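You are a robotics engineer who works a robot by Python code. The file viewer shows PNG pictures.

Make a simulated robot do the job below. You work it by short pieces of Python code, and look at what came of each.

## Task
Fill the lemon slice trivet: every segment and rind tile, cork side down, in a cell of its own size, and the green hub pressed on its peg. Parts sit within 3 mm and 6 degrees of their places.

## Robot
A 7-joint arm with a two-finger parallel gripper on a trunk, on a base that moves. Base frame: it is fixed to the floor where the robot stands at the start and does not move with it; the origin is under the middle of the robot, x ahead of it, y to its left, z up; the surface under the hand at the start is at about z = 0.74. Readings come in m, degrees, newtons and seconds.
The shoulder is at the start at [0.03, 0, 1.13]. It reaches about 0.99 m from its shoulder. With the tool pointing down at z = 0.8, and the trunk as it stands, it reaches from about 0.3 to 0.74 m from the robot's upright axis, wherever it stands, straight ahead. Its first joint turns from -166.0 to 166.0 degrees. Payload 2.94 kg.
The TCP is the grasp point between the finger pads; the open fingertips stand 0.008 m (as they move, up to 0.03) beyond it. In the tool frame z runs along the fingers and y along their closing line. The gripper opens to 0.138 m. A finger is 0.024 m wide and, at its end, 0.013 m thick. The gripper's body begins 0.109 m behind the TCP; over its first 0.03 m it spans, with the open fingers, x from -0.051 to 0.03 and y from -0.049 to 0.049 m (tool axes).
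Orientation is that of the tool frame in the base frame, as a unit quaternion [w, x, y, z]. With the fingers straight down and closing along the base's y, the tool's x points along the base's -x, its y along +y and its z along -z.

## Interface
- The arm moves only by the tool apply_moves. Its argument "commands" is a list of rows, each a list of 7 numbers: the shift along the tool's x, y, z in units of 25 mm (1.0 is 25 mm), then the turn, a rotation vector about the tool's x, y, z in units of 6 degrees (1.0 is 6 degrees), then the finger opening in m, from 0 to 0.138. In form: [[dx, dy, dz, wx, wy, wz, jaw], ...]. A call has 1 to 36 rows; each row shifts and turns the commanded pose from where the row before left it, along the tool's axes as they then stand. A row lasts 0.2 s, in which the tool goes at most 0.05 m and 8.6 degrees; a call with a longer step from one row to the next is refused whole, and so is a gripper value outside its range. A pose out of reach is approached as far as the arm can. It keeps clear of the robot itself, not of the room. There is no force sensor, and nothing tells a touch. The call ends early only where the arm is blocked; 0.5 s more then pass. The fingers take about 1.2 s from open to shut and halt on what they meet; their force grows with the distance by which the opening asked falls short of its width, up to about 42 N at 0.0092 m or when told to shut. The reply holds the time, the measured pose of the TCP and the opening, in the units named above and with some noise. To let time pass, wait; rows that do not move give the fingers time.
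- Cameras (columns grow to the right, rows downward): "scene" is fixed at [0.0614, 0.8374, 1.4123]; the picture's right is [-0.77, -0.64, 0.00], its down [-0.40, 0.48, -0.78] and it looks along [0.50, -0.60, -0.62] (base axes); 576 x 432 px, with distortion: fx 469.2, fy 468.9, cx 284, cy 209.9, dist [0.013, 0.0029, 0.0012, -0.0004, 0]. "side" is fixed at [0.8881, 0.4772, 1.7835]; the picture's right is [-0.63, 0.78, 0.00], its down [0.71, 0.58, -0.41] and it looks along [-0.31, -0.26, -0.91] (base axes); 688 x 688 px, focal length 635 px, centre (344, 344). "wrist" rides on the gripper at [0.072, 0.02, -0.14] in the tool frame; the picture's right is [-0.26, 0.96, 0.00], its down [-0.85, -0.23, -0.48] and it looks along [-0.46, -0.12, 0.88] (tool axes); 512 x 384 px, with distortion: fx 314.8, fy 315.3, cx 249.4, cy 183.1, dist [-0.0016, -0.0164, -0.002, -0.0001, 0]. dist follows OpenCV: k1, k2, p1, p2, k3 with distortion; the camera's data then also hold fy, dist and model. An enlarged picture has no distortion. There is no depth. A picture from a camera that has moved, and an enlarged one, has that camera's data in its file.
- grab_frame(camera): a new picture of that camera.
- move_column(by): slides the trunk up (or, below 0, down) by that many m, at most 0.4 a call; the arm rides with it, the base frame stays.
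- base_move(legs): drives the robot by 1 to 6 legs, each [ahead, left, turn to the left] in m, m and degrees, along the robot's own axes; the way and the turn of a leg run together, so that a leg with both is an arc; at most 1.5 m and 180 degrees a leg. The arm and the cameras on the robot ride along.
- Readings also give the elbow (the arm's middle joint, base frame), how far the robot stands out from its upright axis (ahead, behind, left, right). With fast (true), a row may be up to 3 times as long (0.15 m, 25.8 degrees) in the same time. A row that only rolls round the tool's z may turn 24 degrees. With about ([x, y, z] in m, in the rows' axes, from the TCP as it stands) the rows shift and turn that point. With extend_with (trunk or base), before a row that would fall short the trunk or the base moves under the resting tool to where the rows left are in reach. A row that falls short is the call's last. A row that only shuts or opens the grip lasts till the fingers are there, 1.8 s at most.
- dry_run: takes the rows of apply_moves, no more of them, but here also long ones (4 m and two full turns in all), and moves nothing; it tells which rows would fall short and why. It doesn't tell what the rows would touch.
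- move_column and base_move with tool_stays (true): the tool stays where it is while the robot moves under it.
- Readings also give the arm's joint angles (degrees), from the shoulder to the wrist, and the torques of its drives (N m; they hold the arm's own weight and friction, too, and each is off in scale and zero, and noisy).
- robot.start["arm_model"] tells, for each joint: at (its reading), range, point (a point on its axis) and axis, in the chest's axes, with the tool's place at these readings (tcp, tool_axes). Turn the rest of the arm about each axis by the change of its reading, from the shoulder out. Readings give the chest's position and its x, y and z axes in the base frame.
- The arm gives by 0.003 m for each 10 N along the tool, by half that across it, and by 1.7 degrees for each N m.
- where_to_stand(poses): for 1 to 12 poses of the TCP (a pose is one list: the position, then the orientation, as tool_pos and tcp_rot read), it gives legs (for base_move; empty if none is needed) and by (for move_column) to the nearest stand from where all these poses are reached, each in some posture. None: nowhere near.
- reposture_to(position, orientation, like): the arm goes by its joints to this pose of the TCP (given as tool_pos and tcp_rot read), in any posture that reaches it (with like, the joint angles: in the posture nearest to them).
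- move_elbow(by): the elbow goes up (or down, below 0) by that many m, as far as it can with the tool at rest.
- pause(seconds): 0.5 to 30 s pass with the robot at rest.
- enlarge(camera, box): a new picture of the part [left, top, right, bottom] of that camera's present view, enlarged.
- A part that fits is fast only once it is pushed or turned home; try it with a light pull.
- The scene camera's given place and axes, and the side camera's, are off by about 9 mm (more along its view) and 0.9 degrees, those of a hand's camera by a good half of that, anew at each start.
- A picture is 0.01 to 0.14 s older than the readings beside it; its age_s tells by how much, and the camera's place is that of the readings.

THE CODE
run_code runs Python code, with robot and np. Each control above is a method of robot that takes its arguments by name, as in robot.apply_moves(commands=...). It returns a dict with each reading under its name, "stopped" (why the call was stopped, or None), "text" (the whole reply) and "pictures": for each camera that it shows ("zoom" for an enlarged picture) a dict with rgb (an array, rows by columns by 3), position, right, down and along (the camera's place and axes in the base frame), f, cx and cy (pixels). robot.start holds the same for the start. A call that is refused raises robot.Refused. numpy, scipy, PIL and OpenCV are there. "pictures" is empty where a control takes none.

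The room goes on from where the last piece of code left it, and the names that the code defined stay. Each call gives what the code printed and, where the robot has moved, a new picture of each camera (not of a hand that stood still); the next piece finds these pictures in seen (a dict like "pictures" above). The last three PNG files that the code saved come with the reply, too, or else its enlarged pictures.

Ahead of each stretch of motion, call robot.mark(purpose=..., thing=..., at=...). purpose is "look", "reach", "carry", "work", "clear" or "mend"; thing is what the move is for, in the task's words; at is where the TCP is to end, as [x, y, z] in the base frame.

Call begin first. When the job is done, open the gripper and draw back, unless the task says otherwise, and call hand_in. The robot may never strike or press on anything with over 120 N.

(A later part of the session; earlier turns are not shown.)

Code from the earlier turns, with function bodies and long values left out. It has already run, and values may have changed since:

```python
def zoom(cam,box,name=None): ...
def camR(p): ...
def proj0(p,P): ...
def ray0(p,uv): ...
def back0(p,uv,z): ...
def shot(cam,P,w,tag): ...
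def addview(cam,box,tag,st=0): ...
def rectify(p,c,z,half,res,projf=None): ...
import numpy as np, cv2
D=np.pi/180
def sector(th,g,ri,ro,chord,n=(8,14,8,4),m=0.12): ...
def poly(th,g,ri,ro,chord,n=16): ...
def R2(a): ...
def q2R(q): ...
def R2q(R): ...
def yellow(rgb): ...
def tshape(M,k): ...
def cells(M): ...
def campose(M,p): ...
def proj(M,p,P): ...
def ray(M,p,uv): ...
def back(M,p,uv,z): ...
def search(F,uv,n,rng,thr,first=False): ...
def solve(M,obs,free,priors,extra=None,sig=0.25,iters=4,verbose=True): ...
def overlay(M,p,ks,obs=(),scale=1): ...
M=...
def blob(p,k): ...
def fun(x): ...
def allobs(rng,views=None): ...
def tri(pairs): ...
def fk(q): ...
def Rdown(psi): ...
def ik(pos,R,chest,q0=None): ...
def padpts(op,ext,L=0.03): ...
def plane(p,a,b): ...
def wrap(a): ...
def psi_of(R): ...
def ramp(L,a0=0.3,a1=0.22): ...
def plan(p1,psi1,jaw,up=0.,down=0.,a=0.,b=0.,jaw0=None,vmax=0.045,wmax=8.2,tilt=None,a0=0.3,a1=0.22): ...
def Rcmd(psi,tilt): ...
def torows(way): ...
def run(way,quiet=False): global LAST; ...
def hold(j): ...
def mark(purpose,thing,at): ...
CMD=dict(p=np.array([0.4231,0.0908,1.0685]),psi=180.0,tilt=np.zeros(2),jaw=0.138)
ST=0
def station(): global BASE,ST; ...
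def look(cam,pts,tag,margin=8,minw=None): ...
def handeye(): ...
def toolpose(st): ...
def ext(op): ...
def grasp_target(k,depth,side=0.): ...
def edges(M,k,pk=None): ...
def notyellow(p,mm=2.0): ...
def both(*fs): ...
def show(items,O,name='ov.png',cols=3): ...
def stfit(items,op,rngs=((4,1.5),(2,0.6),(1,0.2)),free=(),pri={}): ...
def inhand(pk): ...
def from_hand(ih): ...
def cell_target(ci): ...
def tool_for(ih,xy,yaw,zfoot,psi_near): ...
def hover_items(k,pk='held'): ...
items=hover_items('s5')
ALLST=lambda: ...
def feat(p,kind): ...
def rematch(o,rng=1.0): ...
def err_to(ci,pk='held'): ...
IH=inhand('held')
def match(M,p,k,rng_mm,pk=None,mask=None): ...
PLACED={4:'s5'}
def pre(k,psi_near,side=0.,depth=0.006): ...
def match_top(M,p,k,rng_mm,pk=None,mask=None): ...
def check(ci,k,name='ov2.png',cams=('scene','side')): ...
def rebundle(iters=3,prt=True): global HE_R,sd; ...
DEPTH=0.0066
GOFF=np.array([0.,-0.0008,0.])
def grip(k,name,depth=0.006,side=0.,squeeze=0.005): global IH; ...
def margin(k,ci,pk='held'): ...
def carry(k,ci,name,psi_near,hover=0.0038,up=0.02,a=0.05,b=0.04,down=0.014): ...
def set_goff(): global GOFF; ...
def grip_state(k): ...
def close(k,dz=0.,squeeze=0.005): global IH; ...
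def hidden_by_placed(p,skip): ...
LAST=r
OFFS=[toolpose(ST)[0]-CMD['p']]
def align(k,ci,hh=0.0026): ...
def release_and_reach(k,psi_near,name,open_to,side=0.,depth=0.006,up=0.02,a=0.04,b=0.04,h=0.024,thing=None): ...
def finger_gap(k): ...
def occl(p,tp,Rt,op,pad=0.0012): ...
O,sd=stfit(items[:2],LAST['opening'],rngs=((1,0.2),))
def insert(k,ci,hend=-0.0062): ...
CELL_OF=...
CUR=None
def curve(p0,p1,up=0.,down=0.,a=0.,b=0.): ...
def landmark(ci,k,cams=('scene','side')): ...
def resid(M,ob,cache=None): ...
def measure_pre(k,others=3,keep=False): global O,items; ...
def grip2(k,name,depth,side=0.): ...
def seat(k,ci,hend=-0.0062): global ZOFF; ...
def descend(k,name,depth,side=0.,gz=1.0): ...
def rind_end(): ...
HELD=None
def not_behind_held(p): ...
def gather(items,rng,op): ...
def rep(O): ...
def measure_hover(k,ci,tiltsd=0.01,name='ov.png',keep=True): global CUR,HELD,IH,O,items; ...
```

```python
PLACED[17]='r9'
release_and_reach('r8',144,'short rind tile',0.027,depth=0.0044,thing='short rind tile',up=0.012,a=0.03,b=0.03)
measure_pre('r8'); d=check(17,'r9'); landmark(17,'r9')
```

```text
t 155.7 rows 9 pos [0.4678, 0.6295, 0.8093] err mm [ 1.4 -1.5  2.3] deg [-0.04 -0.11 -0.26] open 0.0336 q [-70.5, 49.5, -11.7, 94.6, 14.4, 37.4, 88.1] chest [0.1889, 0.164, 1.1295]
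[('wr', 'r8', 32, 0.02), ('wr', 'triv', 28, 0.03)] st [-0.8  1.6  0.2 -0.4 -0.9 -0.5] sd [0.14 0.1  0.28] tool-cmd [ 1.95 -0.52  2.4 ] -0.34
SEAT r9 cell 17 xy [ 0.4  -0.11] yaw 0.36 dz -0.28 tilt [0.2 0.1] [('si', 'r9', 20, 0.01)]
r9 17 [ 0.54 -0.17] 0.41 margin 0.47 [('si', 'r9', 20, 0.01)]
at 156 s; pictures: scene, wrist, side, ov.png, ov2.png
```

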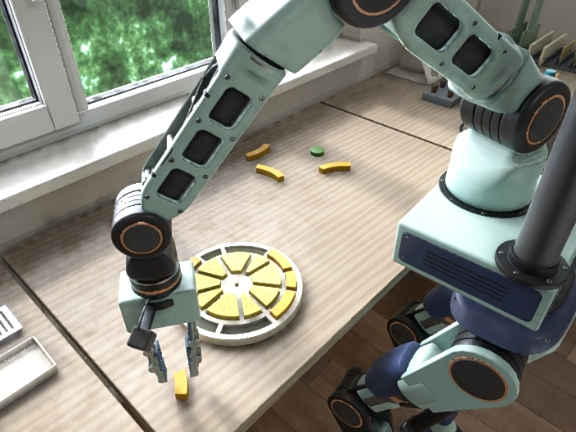

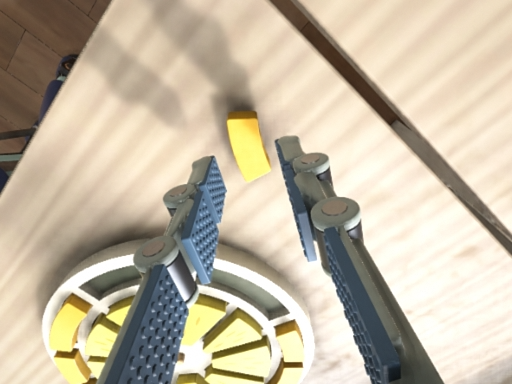

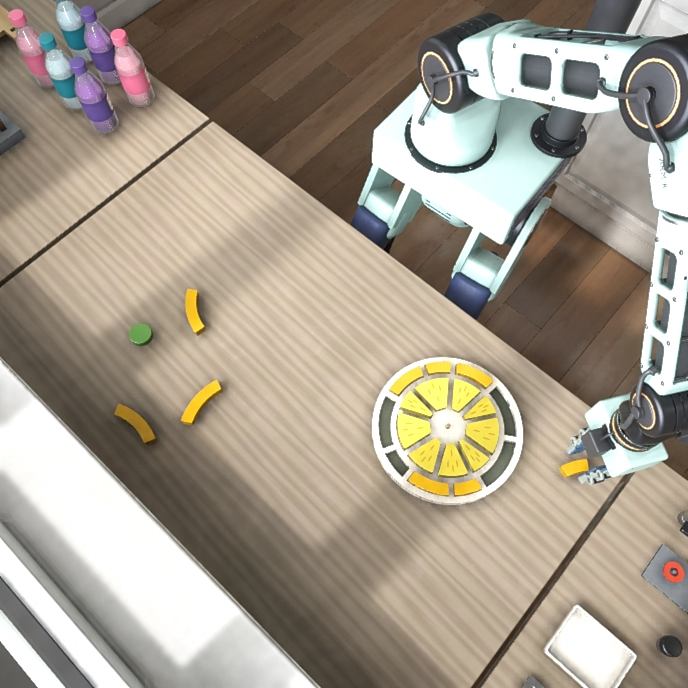

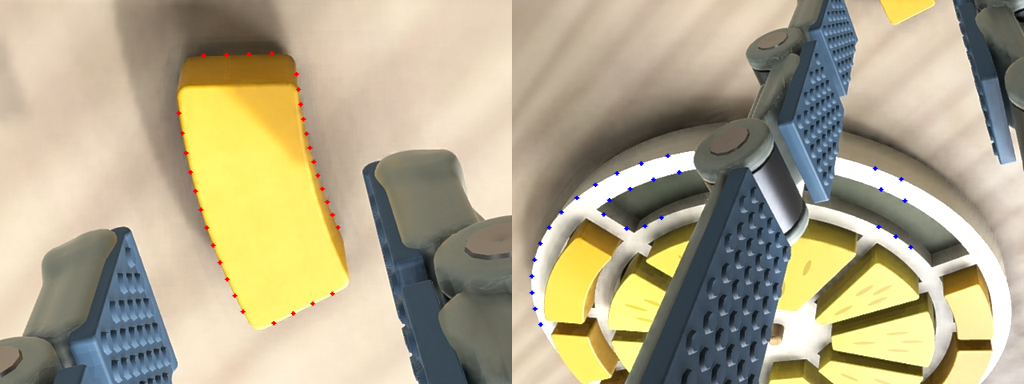

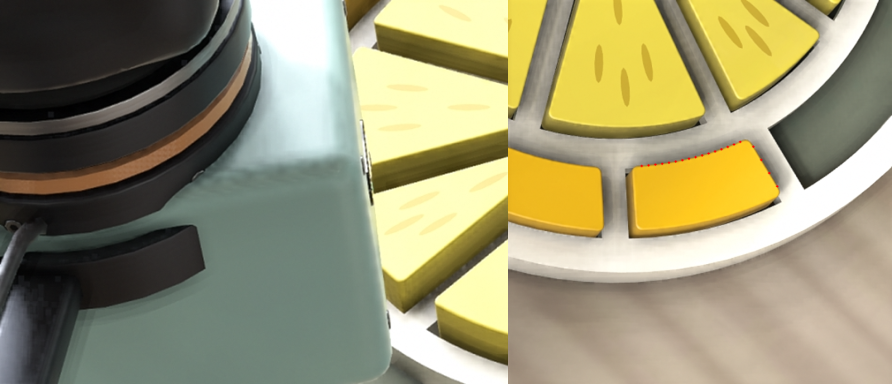

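```python
grip2('r8','short rind tile',0.0044); carry('r8',15,'short rind tile',254,hover=0.0044,up=0.028,a=0.05,b=0.03,down=0.015)
print('end height',rind_end()); seat('r8',15,rind_end())
```

```text
t 156.9 rows 4 pos [0.4672, 0.6322, 0.7818] err mm [1.9 1.  0.2] deg [ 0.    0.   -0.12] open 0.0342 q [-70.0, 52.7, -10.8, 93.8, 14.9, 34.9, 87.4] chest [0.189, 0.1641, 1.1295]
[('wr', 'r8', 31, 0.04), ('wr', 'triv', 27, 0.03)] st [ 1.4  0.3 -2.7  0.6 -0.1 -0.8] sd [0.13 0.11 0.27] tool-cmd [1.72 0.1  0.62] -0.15
grip depth mm 5.18 tile in hand xy [ 0.05 -0.3 ]
t 158.1 rows 2 pos [0.4672, 0.6319, 0.7835] err mm [1.9 0.7 1.3] deg [ 0.11 -0.04 -0.12] open 0.0201 q [-70.0, 52.5, -10.8, 93.8, 14.8, 35.0, 87.4] chest [0.1889, 0.164, 1.1295]
t 162.5 rows 21 pos [0.6471, 0.3988, 0.8061] err mm [1.6 0.6 0.5] deg [ 0.14 -0.18 -0.22] open 0.0201 q [-17.8, 46.1, 14.2, 103.8, -19.1, 32.3, -29.6] chest [0.189, 0.164, 1.1295]
[('wr', 'r8', 15, 0.04), ('wr', 'r8', 4, 0.07), ('sc', 'r8', 12, 0.03), ('sc', 'r8', 6, 0.27), ('wr', 'triv', 5, 0.05), ('sc', 'triv', 23, 0.06), ('si', 'triv', 8, 0.02), ('wr', 'triv', 35, 0.09), ('wr', 'triv', 35, 0.16), ('placed', 114, 0.14)]
sd [0.11 0.12 0.28 0.15 0.39 0.38] inhand [-0.79, 1.8, 41.2] tool-cmd [3.06 1.73 0.82] -0.17
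ERR mm [2.96 2.03] yaw 0.42 height 4.38 tilt [0.09 0.11]
margin -2.13
end height -0.0014865730685230168
t 163.1 rows 2 pos [0.6443, 0.3961, 0.8056] err mm [ 1.4 -0.4  1.4] deg [ 0.14 -0.18  0.13] open 0.0201 q [-17.8, 45.7, 14.0, 104.8, -19.2, 31.6, -29.5] chest [0.1888, 0.164, 1.1295]
[('wr', 'r8', 14, 0.04), ('wr', 'r8', 4, 0.07), ('sc', 'r8', 12, 0.02), ('sc', 'r8', 6, 0.21), ('wr', 'triv', 3, 0.03), ('sc', 'triv', 22, 0.04), ('si', 'triv', 7, 0.03), ('wr', 'triv', 35, 0.07), ('wr', 'triv', 34, 0.08), ('placed', 114, 0.13)]
sd [0.11 0.11 0.27 0.15 0.38 0.39] inhand [-0.82, 1.81, 41.31] tool-cmd [2.09 0.66 1.64] 0.15
ERR mm [-0.55 -0.76] yaw 0.4 height 3.65 tilt [0.11 0.23]
asked [-2.55 -1.75 -1.42] got [-3.52 -2.82 -0.6 ] margin 0.11
NOT INSERTED
at 163 s; pictures: scene, wrist, side, ov.png
```

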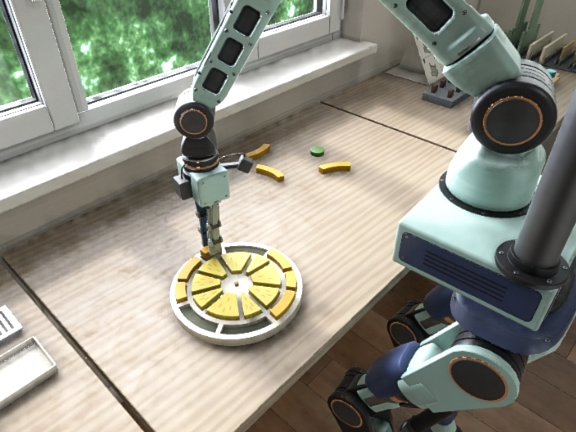

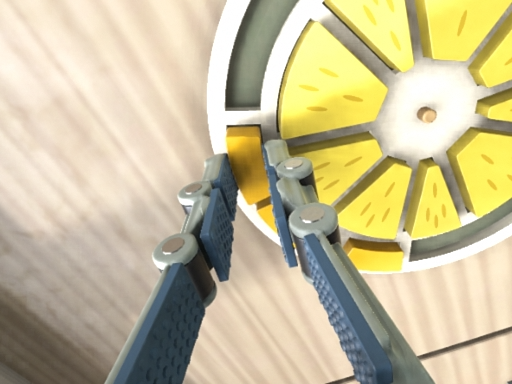

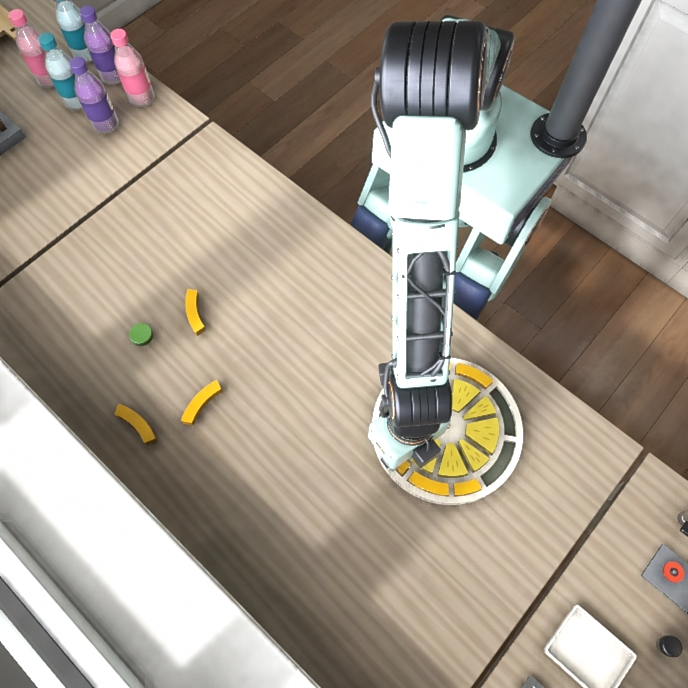

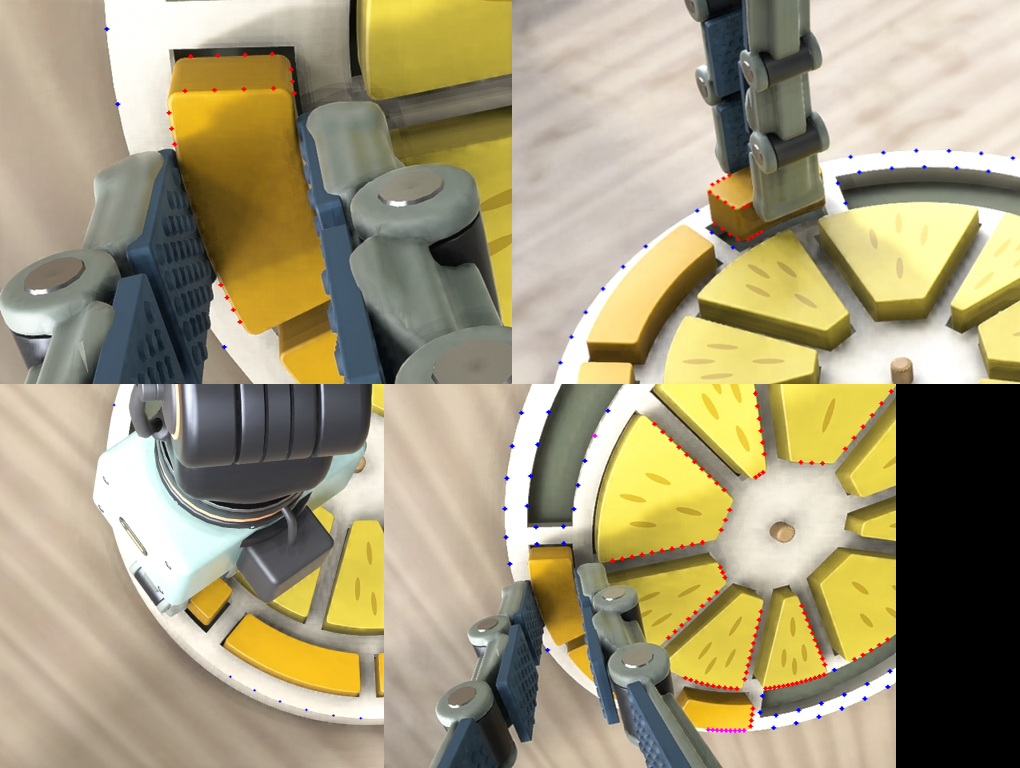

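```python
align('r8',15,hh=0.0018)
if margin('r8',15)>0.15:
    ZOFF=np.mean([o[2] for o in OFFS[-3:]]+[0.0003]); insert('r8',15,rind_end())
```

```text
t 163.8 rows 2 pos [0.6443, 0.3956, 0.8019] err mm [ 1.1 -1.4 -0.8] deg [-0.07  0.09  0.06] open 0.0201 q [-18.0, 46.2, 13.9, 104.4, -19.1, 31.9, -29.1] chest [0.189, 0.164, 1.1295]
[('wr', 'r8', 14, 0.03), ('wr', 'r8', 4, 0.06), ('sc', 'r8', 11, 0.04), ('sc', 'r8', 6, 0.21), ('wr', 'triv', 4, 0.05), ('sc', 'triv', 22, 0.04), ('si', 'triv', 7, 0.02), ('wr', 'triv', 32, 0.09), ('wr', 'triv', 32, 0.13), ('placed', 112, 0.12)]
sd [0.11 0.11 0.27 0.15 0.38 0.38] inhand [-0.8, 1.81, 41.25] tool-cmd [1.29 0.87 0.33] 0.12
ERR mm [-1.18 -0.21] yaw 0.06 height 0.93 tilt [-0.03  0.54]
asked [ 0.34  0.47 -1.48] got [-0.45  0.68 -2.79] margin -0.21
at 164 s; pictures: scene, wrist, side, ov.png
```

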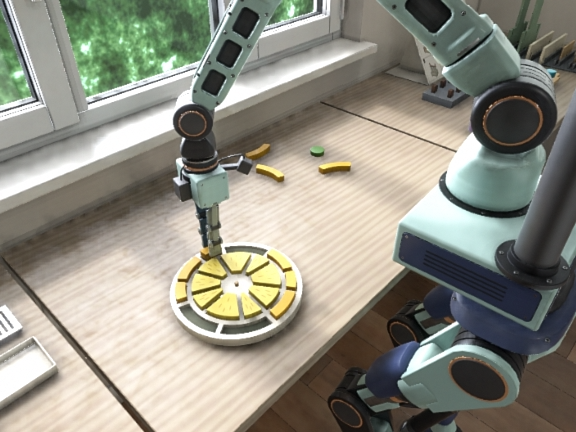

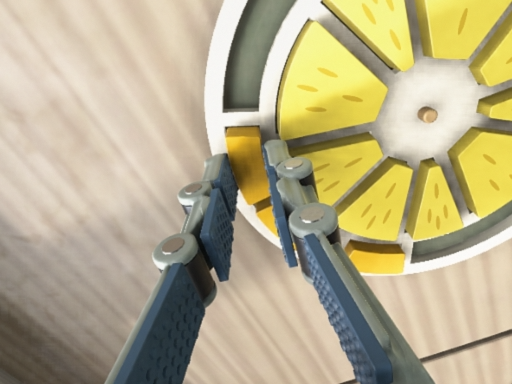

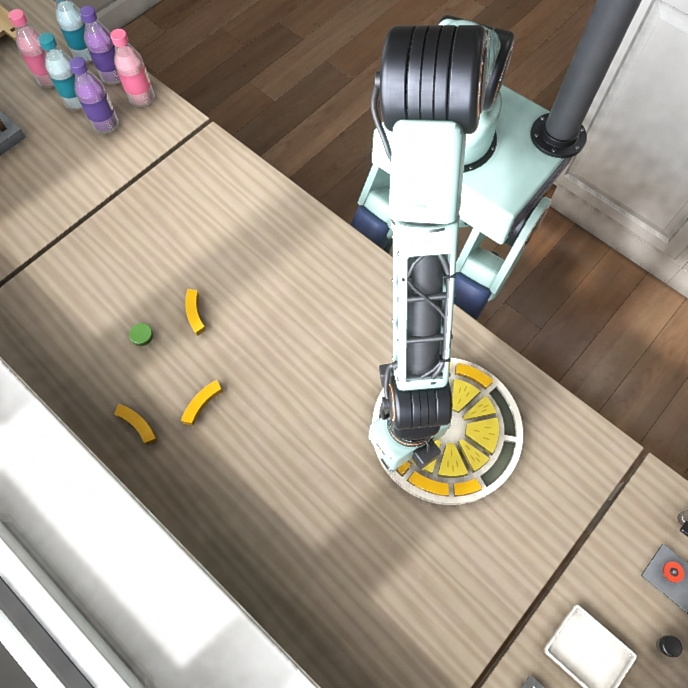

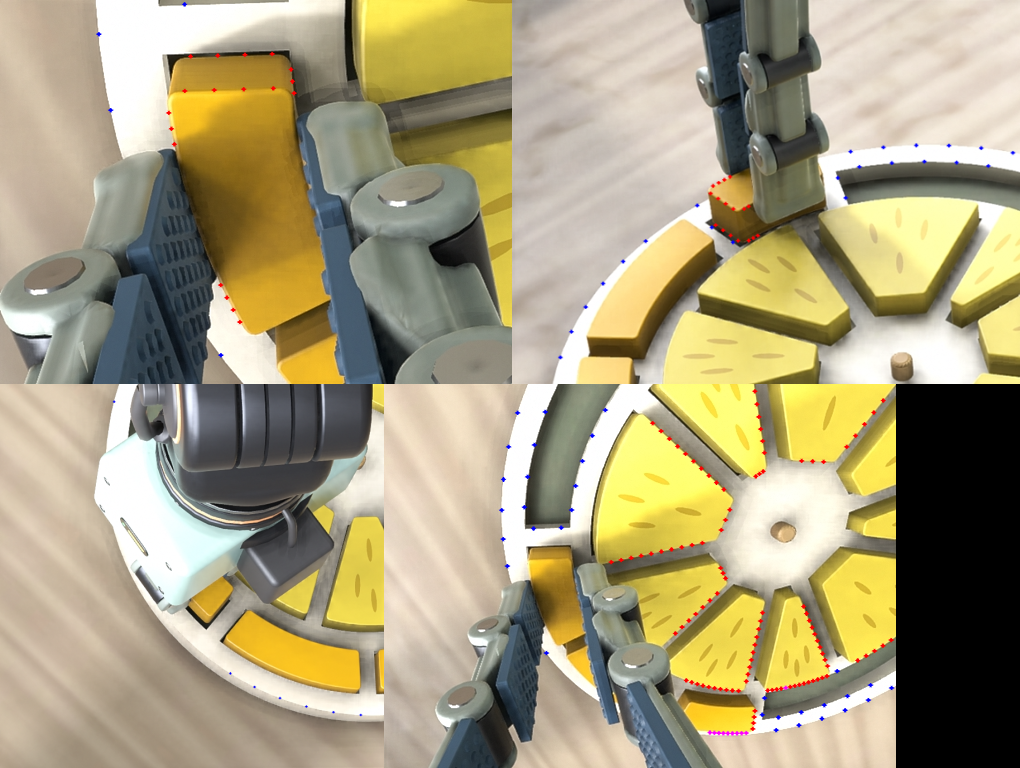

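```python
p=CMD['p'].copy(); j=CMD['jaw']; dz=rind_end()-err_to(15)[2]-0.0002
run([(p+[0.0009,0.0001,0],CMD['psi'],CMD['tilt'],j),(p+[0.0009,0.0001,dz*0.5],CMD['psi'],CMD['tilt'],j),(p+[0.0009,0.0001,dz],CMD['psi'],CMD['tilt'],j)])
ih0=IH[0].copy(); measure_hover('r8',15); print('slip',(IH[0]-ih0)*1e3,'margin',margin('r8',15))
```

```text
t 164.8 rows 3 pos [0.6459, 0.3965, 0.8021] err mm [ 1.8 -0.6  2. ] deg [-0.07  0.09  0.06] open 0.0201 q [-17.9, 46.5, 13.8, 104.1, -19.2, 31.8, -29.3] chest [0.189, 0.164, 1.1295]
[('wr', 'r8', 7, 0.02), ('wr', 'r8', 4, 0.08), ('sc', 'r8', 4, 0.03), ('sc', 'r8', 6, 0.16), ('wr', 'triv', 4, 0.06), ('sc', 'triv', 24, 0.04), ('si', 'triv', 7, 0.02), ('wr', 'triv', 32, 0.09), ('wr', 'triv', 31, 0.1), ('placed', 113, 0.12)]
sd [0.18 0.26 0.33 0.22 0.55 0.51] inhand [-0.85, 1.82, 41.18] tool-cmd [1.78 0.26 1.2 ] 0.15
ERR mm [ 0.17 -0.69] yaw 0.15 height -0.8 tilt [0.07 0.52]
slip [-0.05316121  0.00695288 -0.06894412] margin 0.3952381701879279
at 165 s; pictures: scene, wrist, side, ov.png
```

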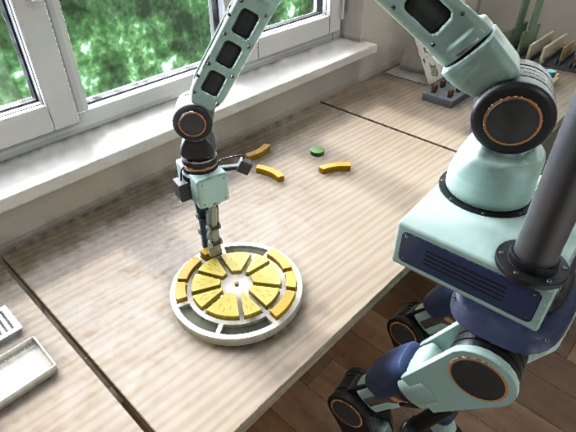

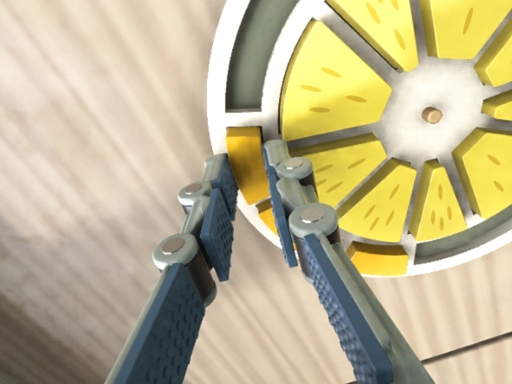

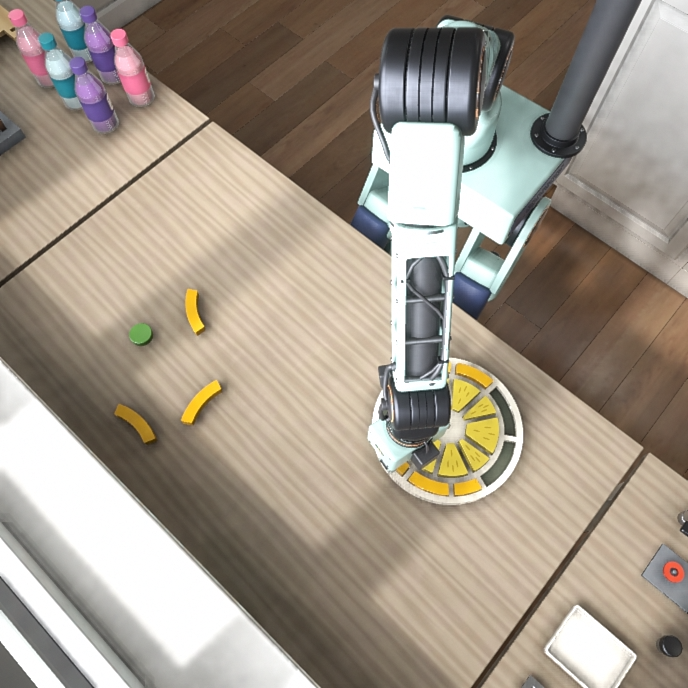

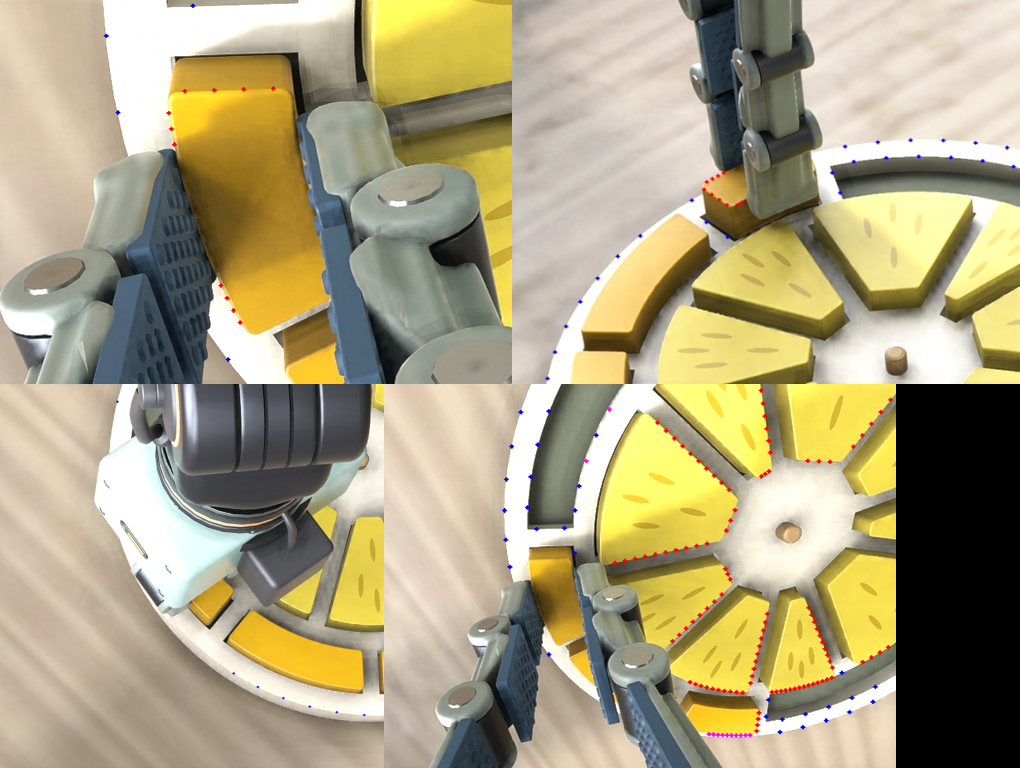

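```python
PLACED[15]='r8'
release_and_reach('r6',268,'long rind tile',0.027,depth=0.0044,thing='short rind tile',up=0.012)
measure_pre('r6'); d=check(15,'r8'); d=check(17,'r9',None); landmark(15,'r8'); landmark(17,'r9'); landmark(13,'r4'); landmark(3,'s1')
```

```text
t 168.7 rows 15 pos [0.8621, 0.0148, 0.8064] err mm [-0.6  1.2 -0.6] deg [ 0.    0.16 -0.09] open 0.0343 q [21.9, 69.4, 20.2, 53.8, -21.9, 60.0, -90.6] chest [0.189, 0.164, 1.1295]
[('wr', 'r6', 32, 0.05), ('wr', 'r5', 26, 0.06)] st [ 0.3  0.5 -1.4 -0.7  0.6 -1.7] sd [0.12 0.15 0.23] tool-cmd [ 0.53  1.62 -0.68] -0.18
SEAT r8 cell 15 xy [ 0.12 -0.52] yaw -1.32 dz -0.12 tilt [0.1 1.3] [('sc', 'r8', 20, 0.02), ('sc', 'r8', 20, 0.06), ('si', 'r8', 20, 0.01)]
SEAT r9 cell 17 xy [ 0.45 -0.35] yaw 0.22 dz -0.13 tilt [-0.2  0.2] [('sc', 'r9', 21, 0.09), ('sc', 'r9', 4, 0.02), ('si', 'r9', 20, 0.09)]
r8 15 [ 0.42 -0.54] -1.28 margin -0.01 [('sc', 'r8', 20, 0.19), ('sc', 'r8', 20, 0.15), ('si', 'r8', 20, 0.04)]
r9 17 [ 0.47 -0.25] 0.24 margin 0.57 [('sc', 'r9', 21, 0.11), ('sc', 'r9', 4, 0.05), ('si', 'r9', 20, 0.1)]
r4 13 [ 0.78 -0.21] -0.75 margin 0.19 [('sc', 'r4', 20, 0.03), ('sc', 'r4', 20, 0.02), ('si', 'r4', 20, 0.01), ('si', 'r4', 5, 0.11)]
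s1 3 [0.84 0.33] 0.08 margin 0.19 [('sc', 's1', 22, 0.05), ('sc', 's1', 10, 0.03), ('si', 's1', 24, 0.01), ('si', 's1', 10, 0.31)]
at 169 s; pictures: scene, wrist, side, ov.png, ov2.png
```

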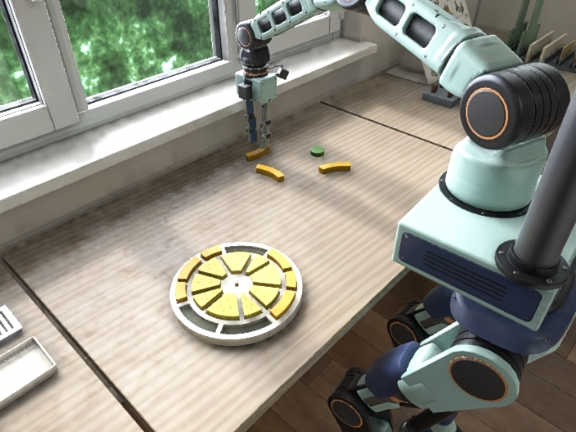

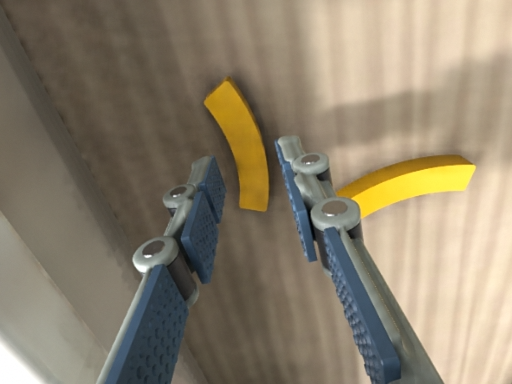

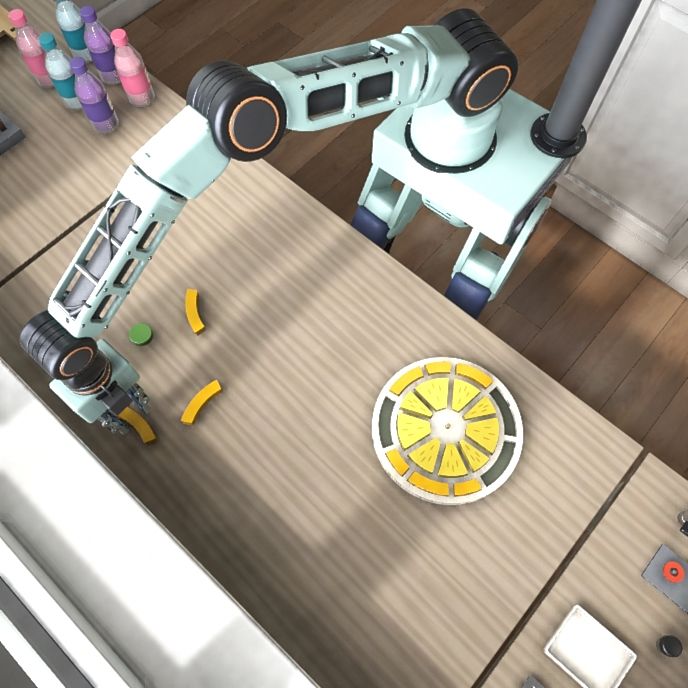

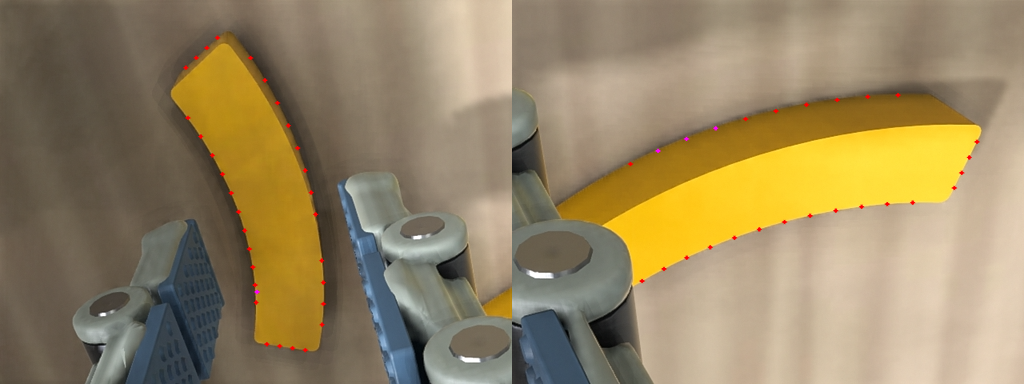

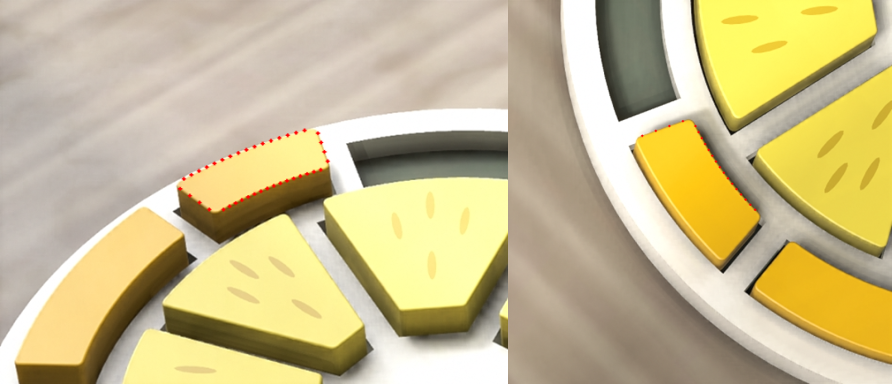

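```python
grip2('r6','long rind tile',0.0044); carry('r6',10,'long rind tile',234,hover=0.0046,up=0.028,a=0.05,b=0.04,down=0.016)
print('end height',rind_end())
```

```text
t 169.8 rows 4 pos [0.8647, 0.0127, 0.7832] err mm [ 1.3 -0.5  0.1] deg [0.08 0.08 0.21] open 0.0343 q [21.5, 72.2, 19.9, 52.1, -22.3, 58.8, -91.2] chest [0.1889, 0.164, 1.1295]
[('wr', 'r6', 28, 0.04), ('wr', 'r5', 27, 0.1)] st [ 0.4  0.4 -0.2  0.1  1.1 -0.5] sd [0.1  0.14 0.22] tool-cmd [1.65 0.86 0.25] 0.07
grip depth mm 4.01 tile in hand xy [-0.28  1.03]
t 170.6 rows 1 pos [0.8646, 0.0127, 0.7831] err mm [ 1.2 -0.5 -0. ] deg [0.08 0.08 0.05] open 0.0207 q [21.5, 72.2, 19.9, 52.1, -22.3, 58.8, -91.2] chest [0.1889, 0.164, 1.1295]
t 175.1 rows 21 pos [0.4593, 0.488, 0.8069] err mm [ 1.  -0.5  1. ] deg [-0.1   0.2  -0.06] open 0.0207 q [-47.0, 38.0, 7.6, 121.3, -12.6, 21.6, 10.9] chest [0.1889, 0.164, 1.1295]
[('wr', 'r6', 25, 0.08), ('sc', 'r6', 27, 0.2), ('sc', 'r6', 9, 0.04), ('si', 'r6', 15, 0.05), ('si', 'r6', 3, 0.13), ('wr', 'triv', 6, 0.31), ('sc', 'triv', 26, 0.07), ('si', 'triv', 25, 0.02), ('wr', 'triv', 11, 0.13), ('wr', 'triv', 9, 0.34), ('placed', 147, 0.14)]
sd [0.07 0.07 0.11 0.1  0.24 0.26] inhand [-1.16, -0.4, 41.62] tool-cmd [ 1.38 -0.09  1.73] -0.1
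ERR mm [-0.01 -0.6 ] yaw -1.25 height 5.12 tilt [-0.27  0.06]
margin -0.36
end height -0.0019086817927849494
at 175 s; pictures: scene, wrist, side, ov.png
```

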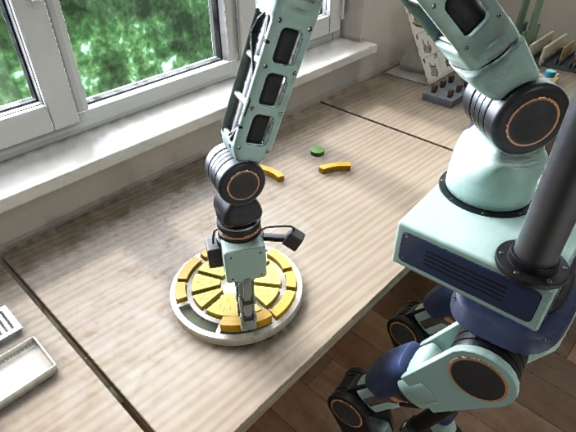

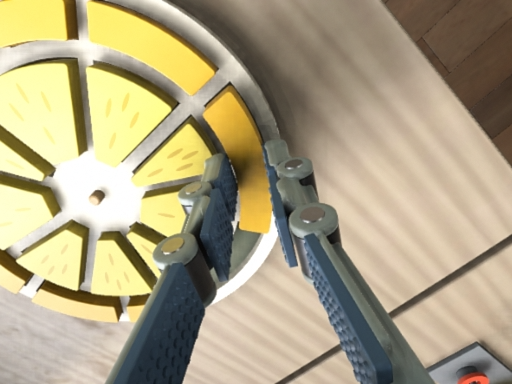

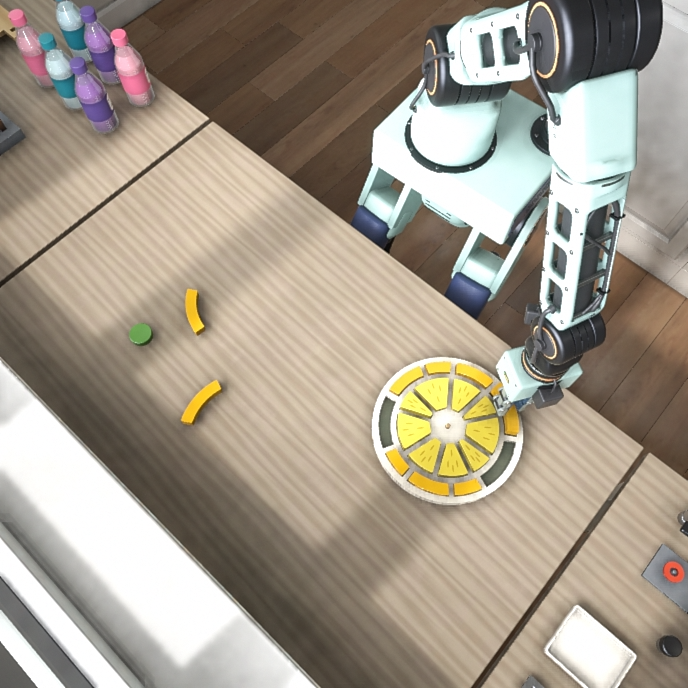

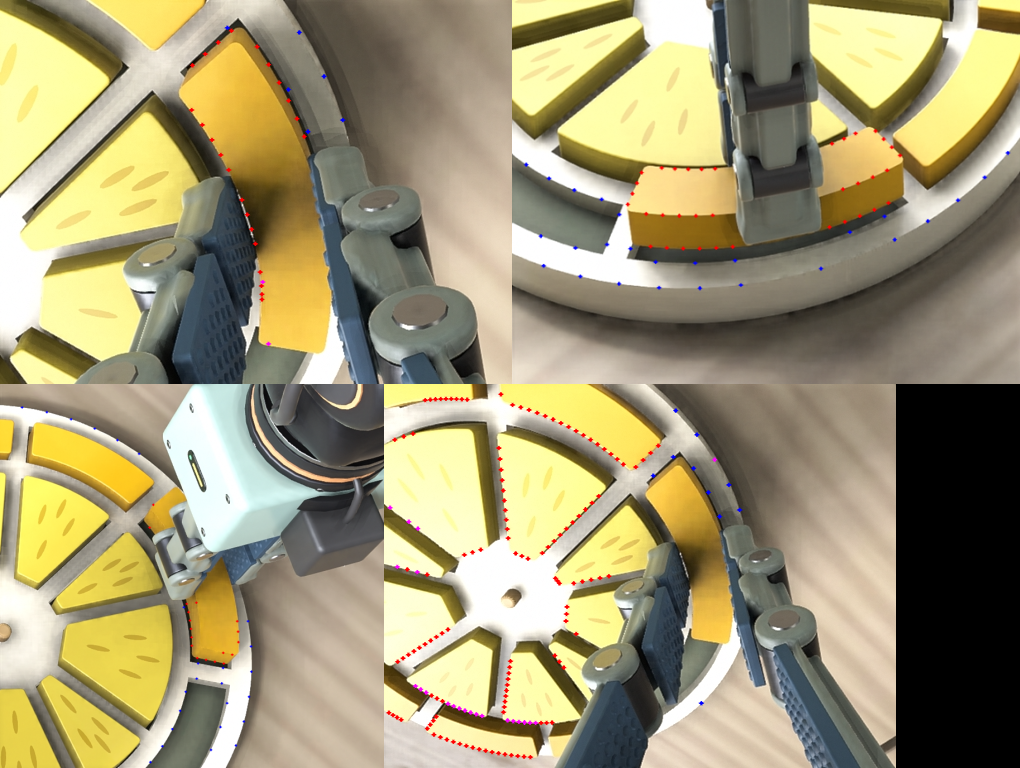

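```python
def align(k,ci,hh=0.0028):
    e,ey,h=err_to(ci); j=CMD['jaw']; dz=min(0,hh-h); t0=toolpose(ST)[0]; n=np.linalg.norm(e); gain=max(0.6,1-0.0007/n)
    d=np.r_[-e*gain,dz*0.8]; dp=-ey*1.05
    run([(CMD['p']+d*[0.7,0.7,0.4],CMD['psi']+dp*0.7,CMD['tilt'],j),(CMD['p']+d,CMD['psi']+dp,CMD['tilt'],j)])
    measure_hover(k,ci); OFFS.append(toolpose(ST)[0]-CMD['p']); print('asked',(d*1e3).round(2),'got',((toolpose(ST)[0]-t0)*1e3).round(2),'margin',round(margin(k,ci),2))
seat('r6',10,rind_end())
```

```text
t 175.7 rows 2 pos [0.46, 0.4889, 0.805] err mm [1.7 0.1 1. ] deg [-0.05  0.1   0.07] open 0.0207 q [-46.8, 38.4, 7.8, 121.1, -13.1, 21.4, 9.9] chest [0.189, 0.164, 1.1295]
[('wr', 'r6', 23, 0.09), ('sc', 'r6', 26, 0.26), ('sc', 'r6', 10, 0.02), ('si', 'r6', 16, 0.05), ('wr', 'triv', 8, 0.18), ('sc', 'triv', 26, 0.05), ('si', 'triv', 22, 0.02), ('wr', 'triv', 11, 0.1), ('wr', 'triv', 14, 0.1), ('placed', 147, 0.17)]
sd [0.07 0.06 0.11 0.11 0.25 0.28] inhand [-1.25, -0.5, 41.84] tool-cmd [1.94 0.24 1.7 ] -0.03
ERR mm [0.7  0.16] yaw 0.01 height 3.02 tilt [-0.23  0.09]
asked [ 0.01  0.36 -1.85] got [ 0.56  0.69 -1.88] margin 0.16
t 176.6 rows 3 pos [0.4604, 0.4888, 0.7998] err mm [2.4 0.1 0.4] deg [-0.11  0.2   0.07] open 0.0207 q [-47.1, 39.2, 7.5, 121.0, -13.3, 20.7, 10.2] chest [0.189, 0.1641, 1.1295]
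[('wr', 'r6', 12, 0.06), ('sc', 'r6', 15, 0.13), ('sc', 'r6', 10, 0.12), ('si', 'r6', 5, 0.18), ('si', 'r6', 6, 0.18), ('wr', 'triv', 7, 0.09), ('sc', 'triv', 24, 0.09), ('si', 'triv', 22, 0.02), ('wr', 'triv', 10, 0.29), ('wr', 'triv', 10, 0.21), ('placed', 115, 0.17)]
sd [0.13 0.1  0.14 0.13 0.28 0.38] inhand [-1.11, -0.65, 41.39] tool-cmd [ 1.6  -0.02  0.35] -0.04
ERR mm [ 0.03 -0.37] yaw 0.37 height -2.49 tilt [-0.42 -0.36]
slip in hand [ 0.14 -0.15 -0.45]
at 177 s; pictures: scene, wrist, side, ov.png
```

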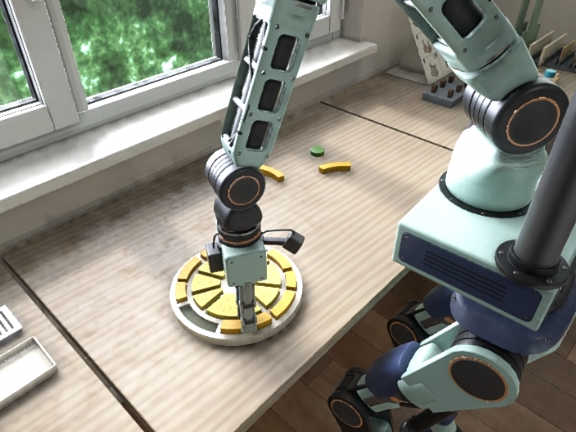

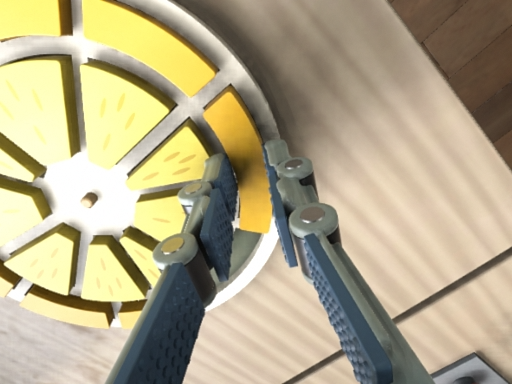

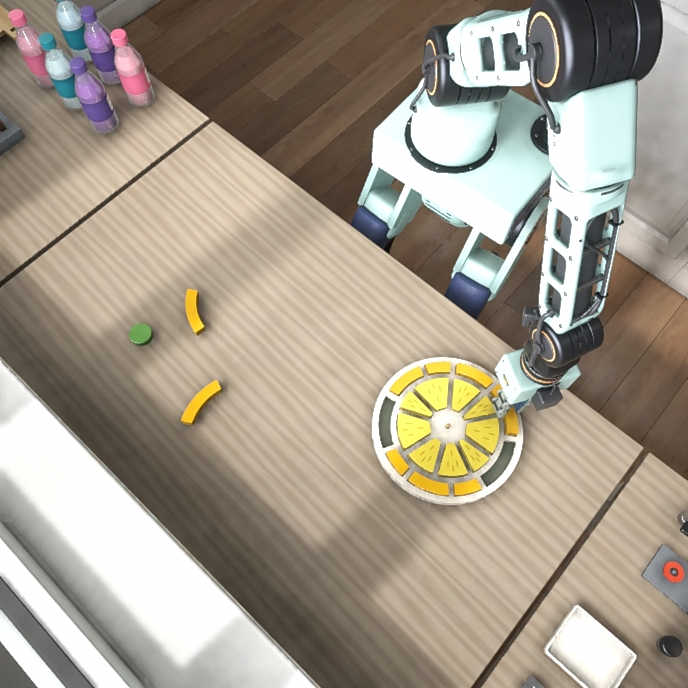

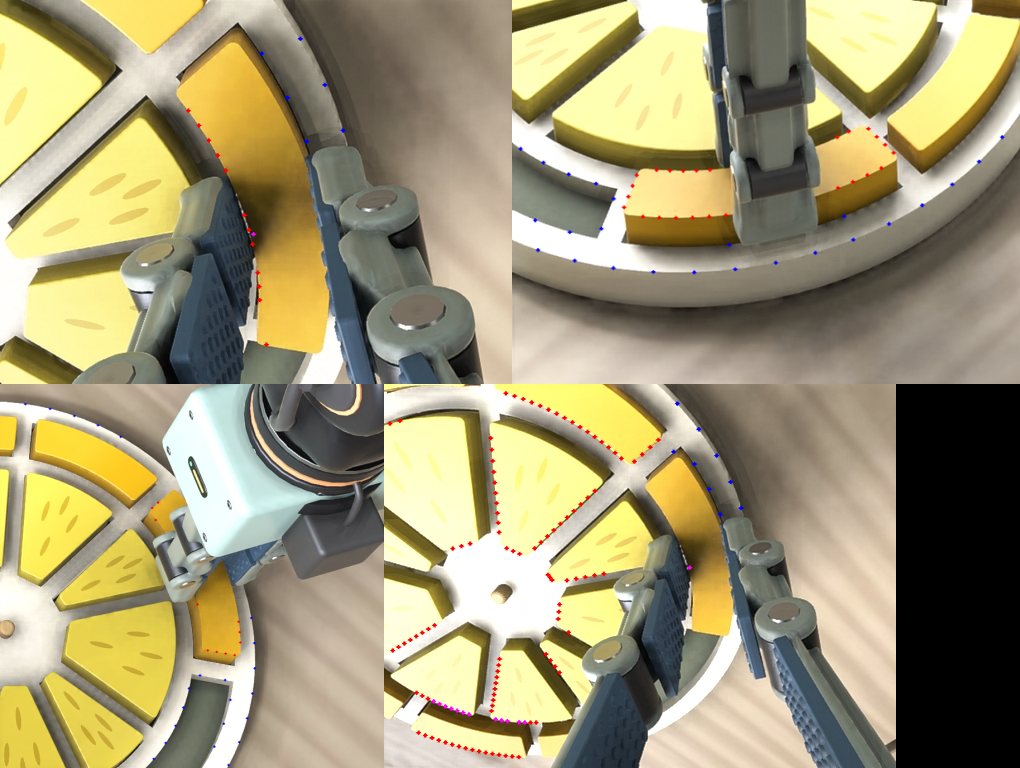

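```python
PLACED[10]='r6'
release_and_reach('r5',183,'long rind tile',0.027,depth=0.0044,thing='long rind tile',up=0.014)
measure_pre('r5'); d=check(10,'r6'); landmark(10,'r6'); landmark(1,'s6'); landmark(0,'s4')
```

```text
t 181.1 rows 17 pos [0.7703, 0.0712, 0.8067] err mm [ 2.   1.4 -0.3] deg [ 0.    0.   -0.08] open 0.0343 q [9.8, 52.4, 0.4, 87.2, -0.5, 40.4, -11.7] chest [0.1889, 0.164, 1.1295]
[('wr', 'r5', 27, 0.05)] st [-0.3  0.   0.6 -0.1 -0.8 -0.4] sd [0.19 0.14 0.62] tool-cmd [ 1.35  0.72 -0.75] 0.02
SEAT r6 cell 10 xy [-0.29 -0.02] yaw 0.18 dz 0.37 tilt [-1.  -1.2] [('sc', 'r6', 24, 0.07), ('sc', 'r6', 16, 0.06), ('si', 'r6', 20, 0.04), ('si', 'r6', 16, 0.57)]
r6 10 [-0.54  0.18] 0.29 margin 0.21 [('sc', 'r6', 24, 0.19), ('sc', 'r6', 16, 0.21), ('si', 'r6', 20, 0.12), ('si', 'r6', 16, 0.33)]
s6 1 [0.39 0.84] 0.23 margin -0.02 [('sc', 's6', 13, 0.01), ('sc', 's6', 14, 0.01), ('si', 's6', 24, 0.01), ('si', 's6', 3, 0.33)]
s4 0 [-0.01 -1.11] 0.07 margin -0.06 [('sc', 's4', 23, 0.06), ('sc', 's4', 14, 0.02), ('si', 's4', 24, 0.02), ('si', 's4', 10, 0.23)]
at 181 s; pictures: scene, wrist, side, ov.png, ov2.png
```

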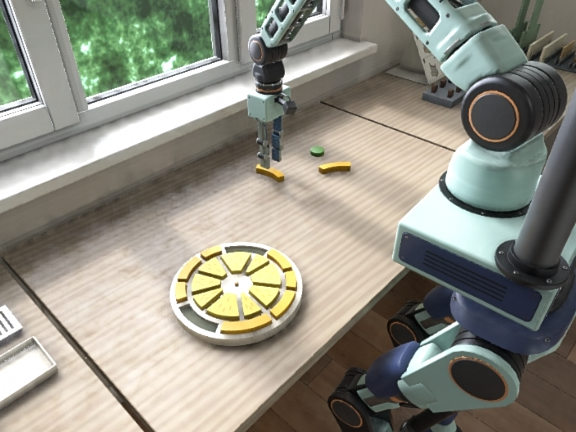

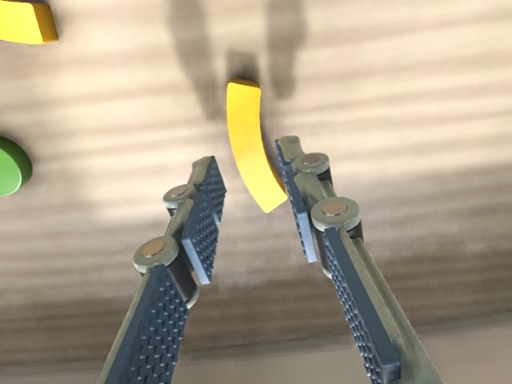

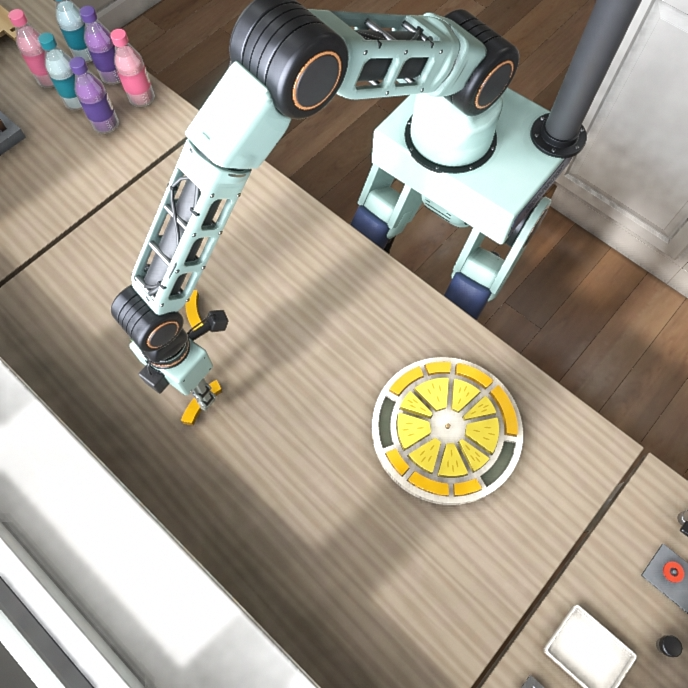

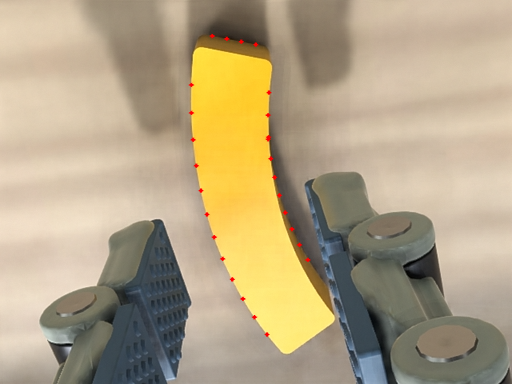

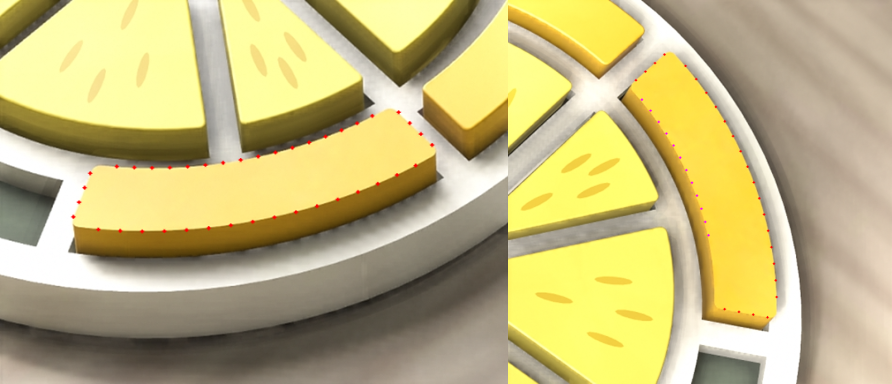

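```python
grip2('r5','long rind tile',0.0044); carry('r5',14,'long rind tile',214,hover=0.0044,up=0.024,a=0.05,b=0.035,down=0.016)
print('end height',rind_end()); seat('r5',14,rind_end())
```

```text
t 182.3 rows 4 pos [0.7706, 0.0693, 0.7818] err mm [ 1.5 -0.5 -1.4] deg [ 0.11  0.   -0.07] open 0.0343 q [9.9, 55.2, 0.4, 86.4, -0.5, 38.4, -11.8] chest [0.189, 0.164, 1.1295]
[('wr', 'r5', 26, 0.05)] st [-0.   0.1  0.8 -0.6 -0.4 -0.7] sd [0.18 0.11 0.57] tool-cmd [ 0.86 -0.2  -1.07] 0.03
grip depth mm 5.3 tile in hand xy [-0.3   0.82]
t 183.2 rows 2 pos [0.7703, 0.0699, 0.7833] err mm [ 1.2  0.1 -0.6] deg [ 0.11  0.   -0.07] open 0.0201 q [9.9, 55.0, 0.4, 86.4, -0.5, 38.6, -11.8] chest [0.1889, 0.164, 1.1295]
t 186.4 rows 15 pos [0.6013, 0.3377, 0.8045] err mm [ 0.6 -1.6 -0.2] deg [ 0.08  0.14 -0.34] open 0.0201 q [-20.1, 39.5, 5.3, 118.0, -8.8, 23.0, -1.4] chest [0.189, 0.164, 1.1295]
[('wr', 'r5', 18, 0.05), ('sc', 'r5', 26, 0.24), ('sc', 'r5', 13, 0.03), ('si', 'r5', 15, 0.07), ('wr', 'triv', 8, 0.08), ('sc', 'triv', 8, 0.06), ('si', 'triv', 6, 0.07), ('wr', 'triv', 11, 0.08), ('wr', 'triv', 9, 0.08), ('placed', 138, 0.1)]
sd [0.08 0.07 0.11 0.1  0.25 0.23] inhand [-0.6, 1.59, 41.88] tool-cmd [ 1.22 -1.4   0.51] -0.16
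ERR mm [-0.79 -2.3 ] yaw 0.32 height 2.45 tilt [-0.47 -0.27]
margin -1.52
end height -0.0021678314463269757
t 186.9 rows 2 pos [0.6012, 0.3394, 0.8047] err mm [-0.1 -1.6  0. ] deg [-0.03  0.11 -0.01] open 0.0201 q [-20.4, 39.5, 5.2, 117.8, -8.7, 23.1, -1.1] chest [0.1889, 0.1642, 1.1295]
[('wr', 'r5', 18, 0.03), ('sc', 'r5', 25, 0.22), ('sc', 'r5', 13, 0.06), ('si', 'r5', 15, 0.08), ('wr', 'triv', 4, 0.11), ('sc', 'triv', 8, 0.07), ('si', 'triv', 7, 0.04), ('wr', 'triv', 9, 0.1), ('wr', 'triv', 7, 0.02), ('placed', 148, 0.08)]
sd [0.08 0.07 0.11 0.1  0.26 0.23] inhand [-0.66, 1.41, 42.15] tool-cmd [ 0.29 -0.69  0.66] 0.21
ERR mm [-0.99 -0.15] yaw 0.34 height 2.33 tilt [-0.86 -0.57]
asked [0.57 1.64 0.  ] got [-0.37  2.35  0.15] margin -0.13
NOT INSERTED
at 187 s; pictures: scene, wrist, side, ov.png
```

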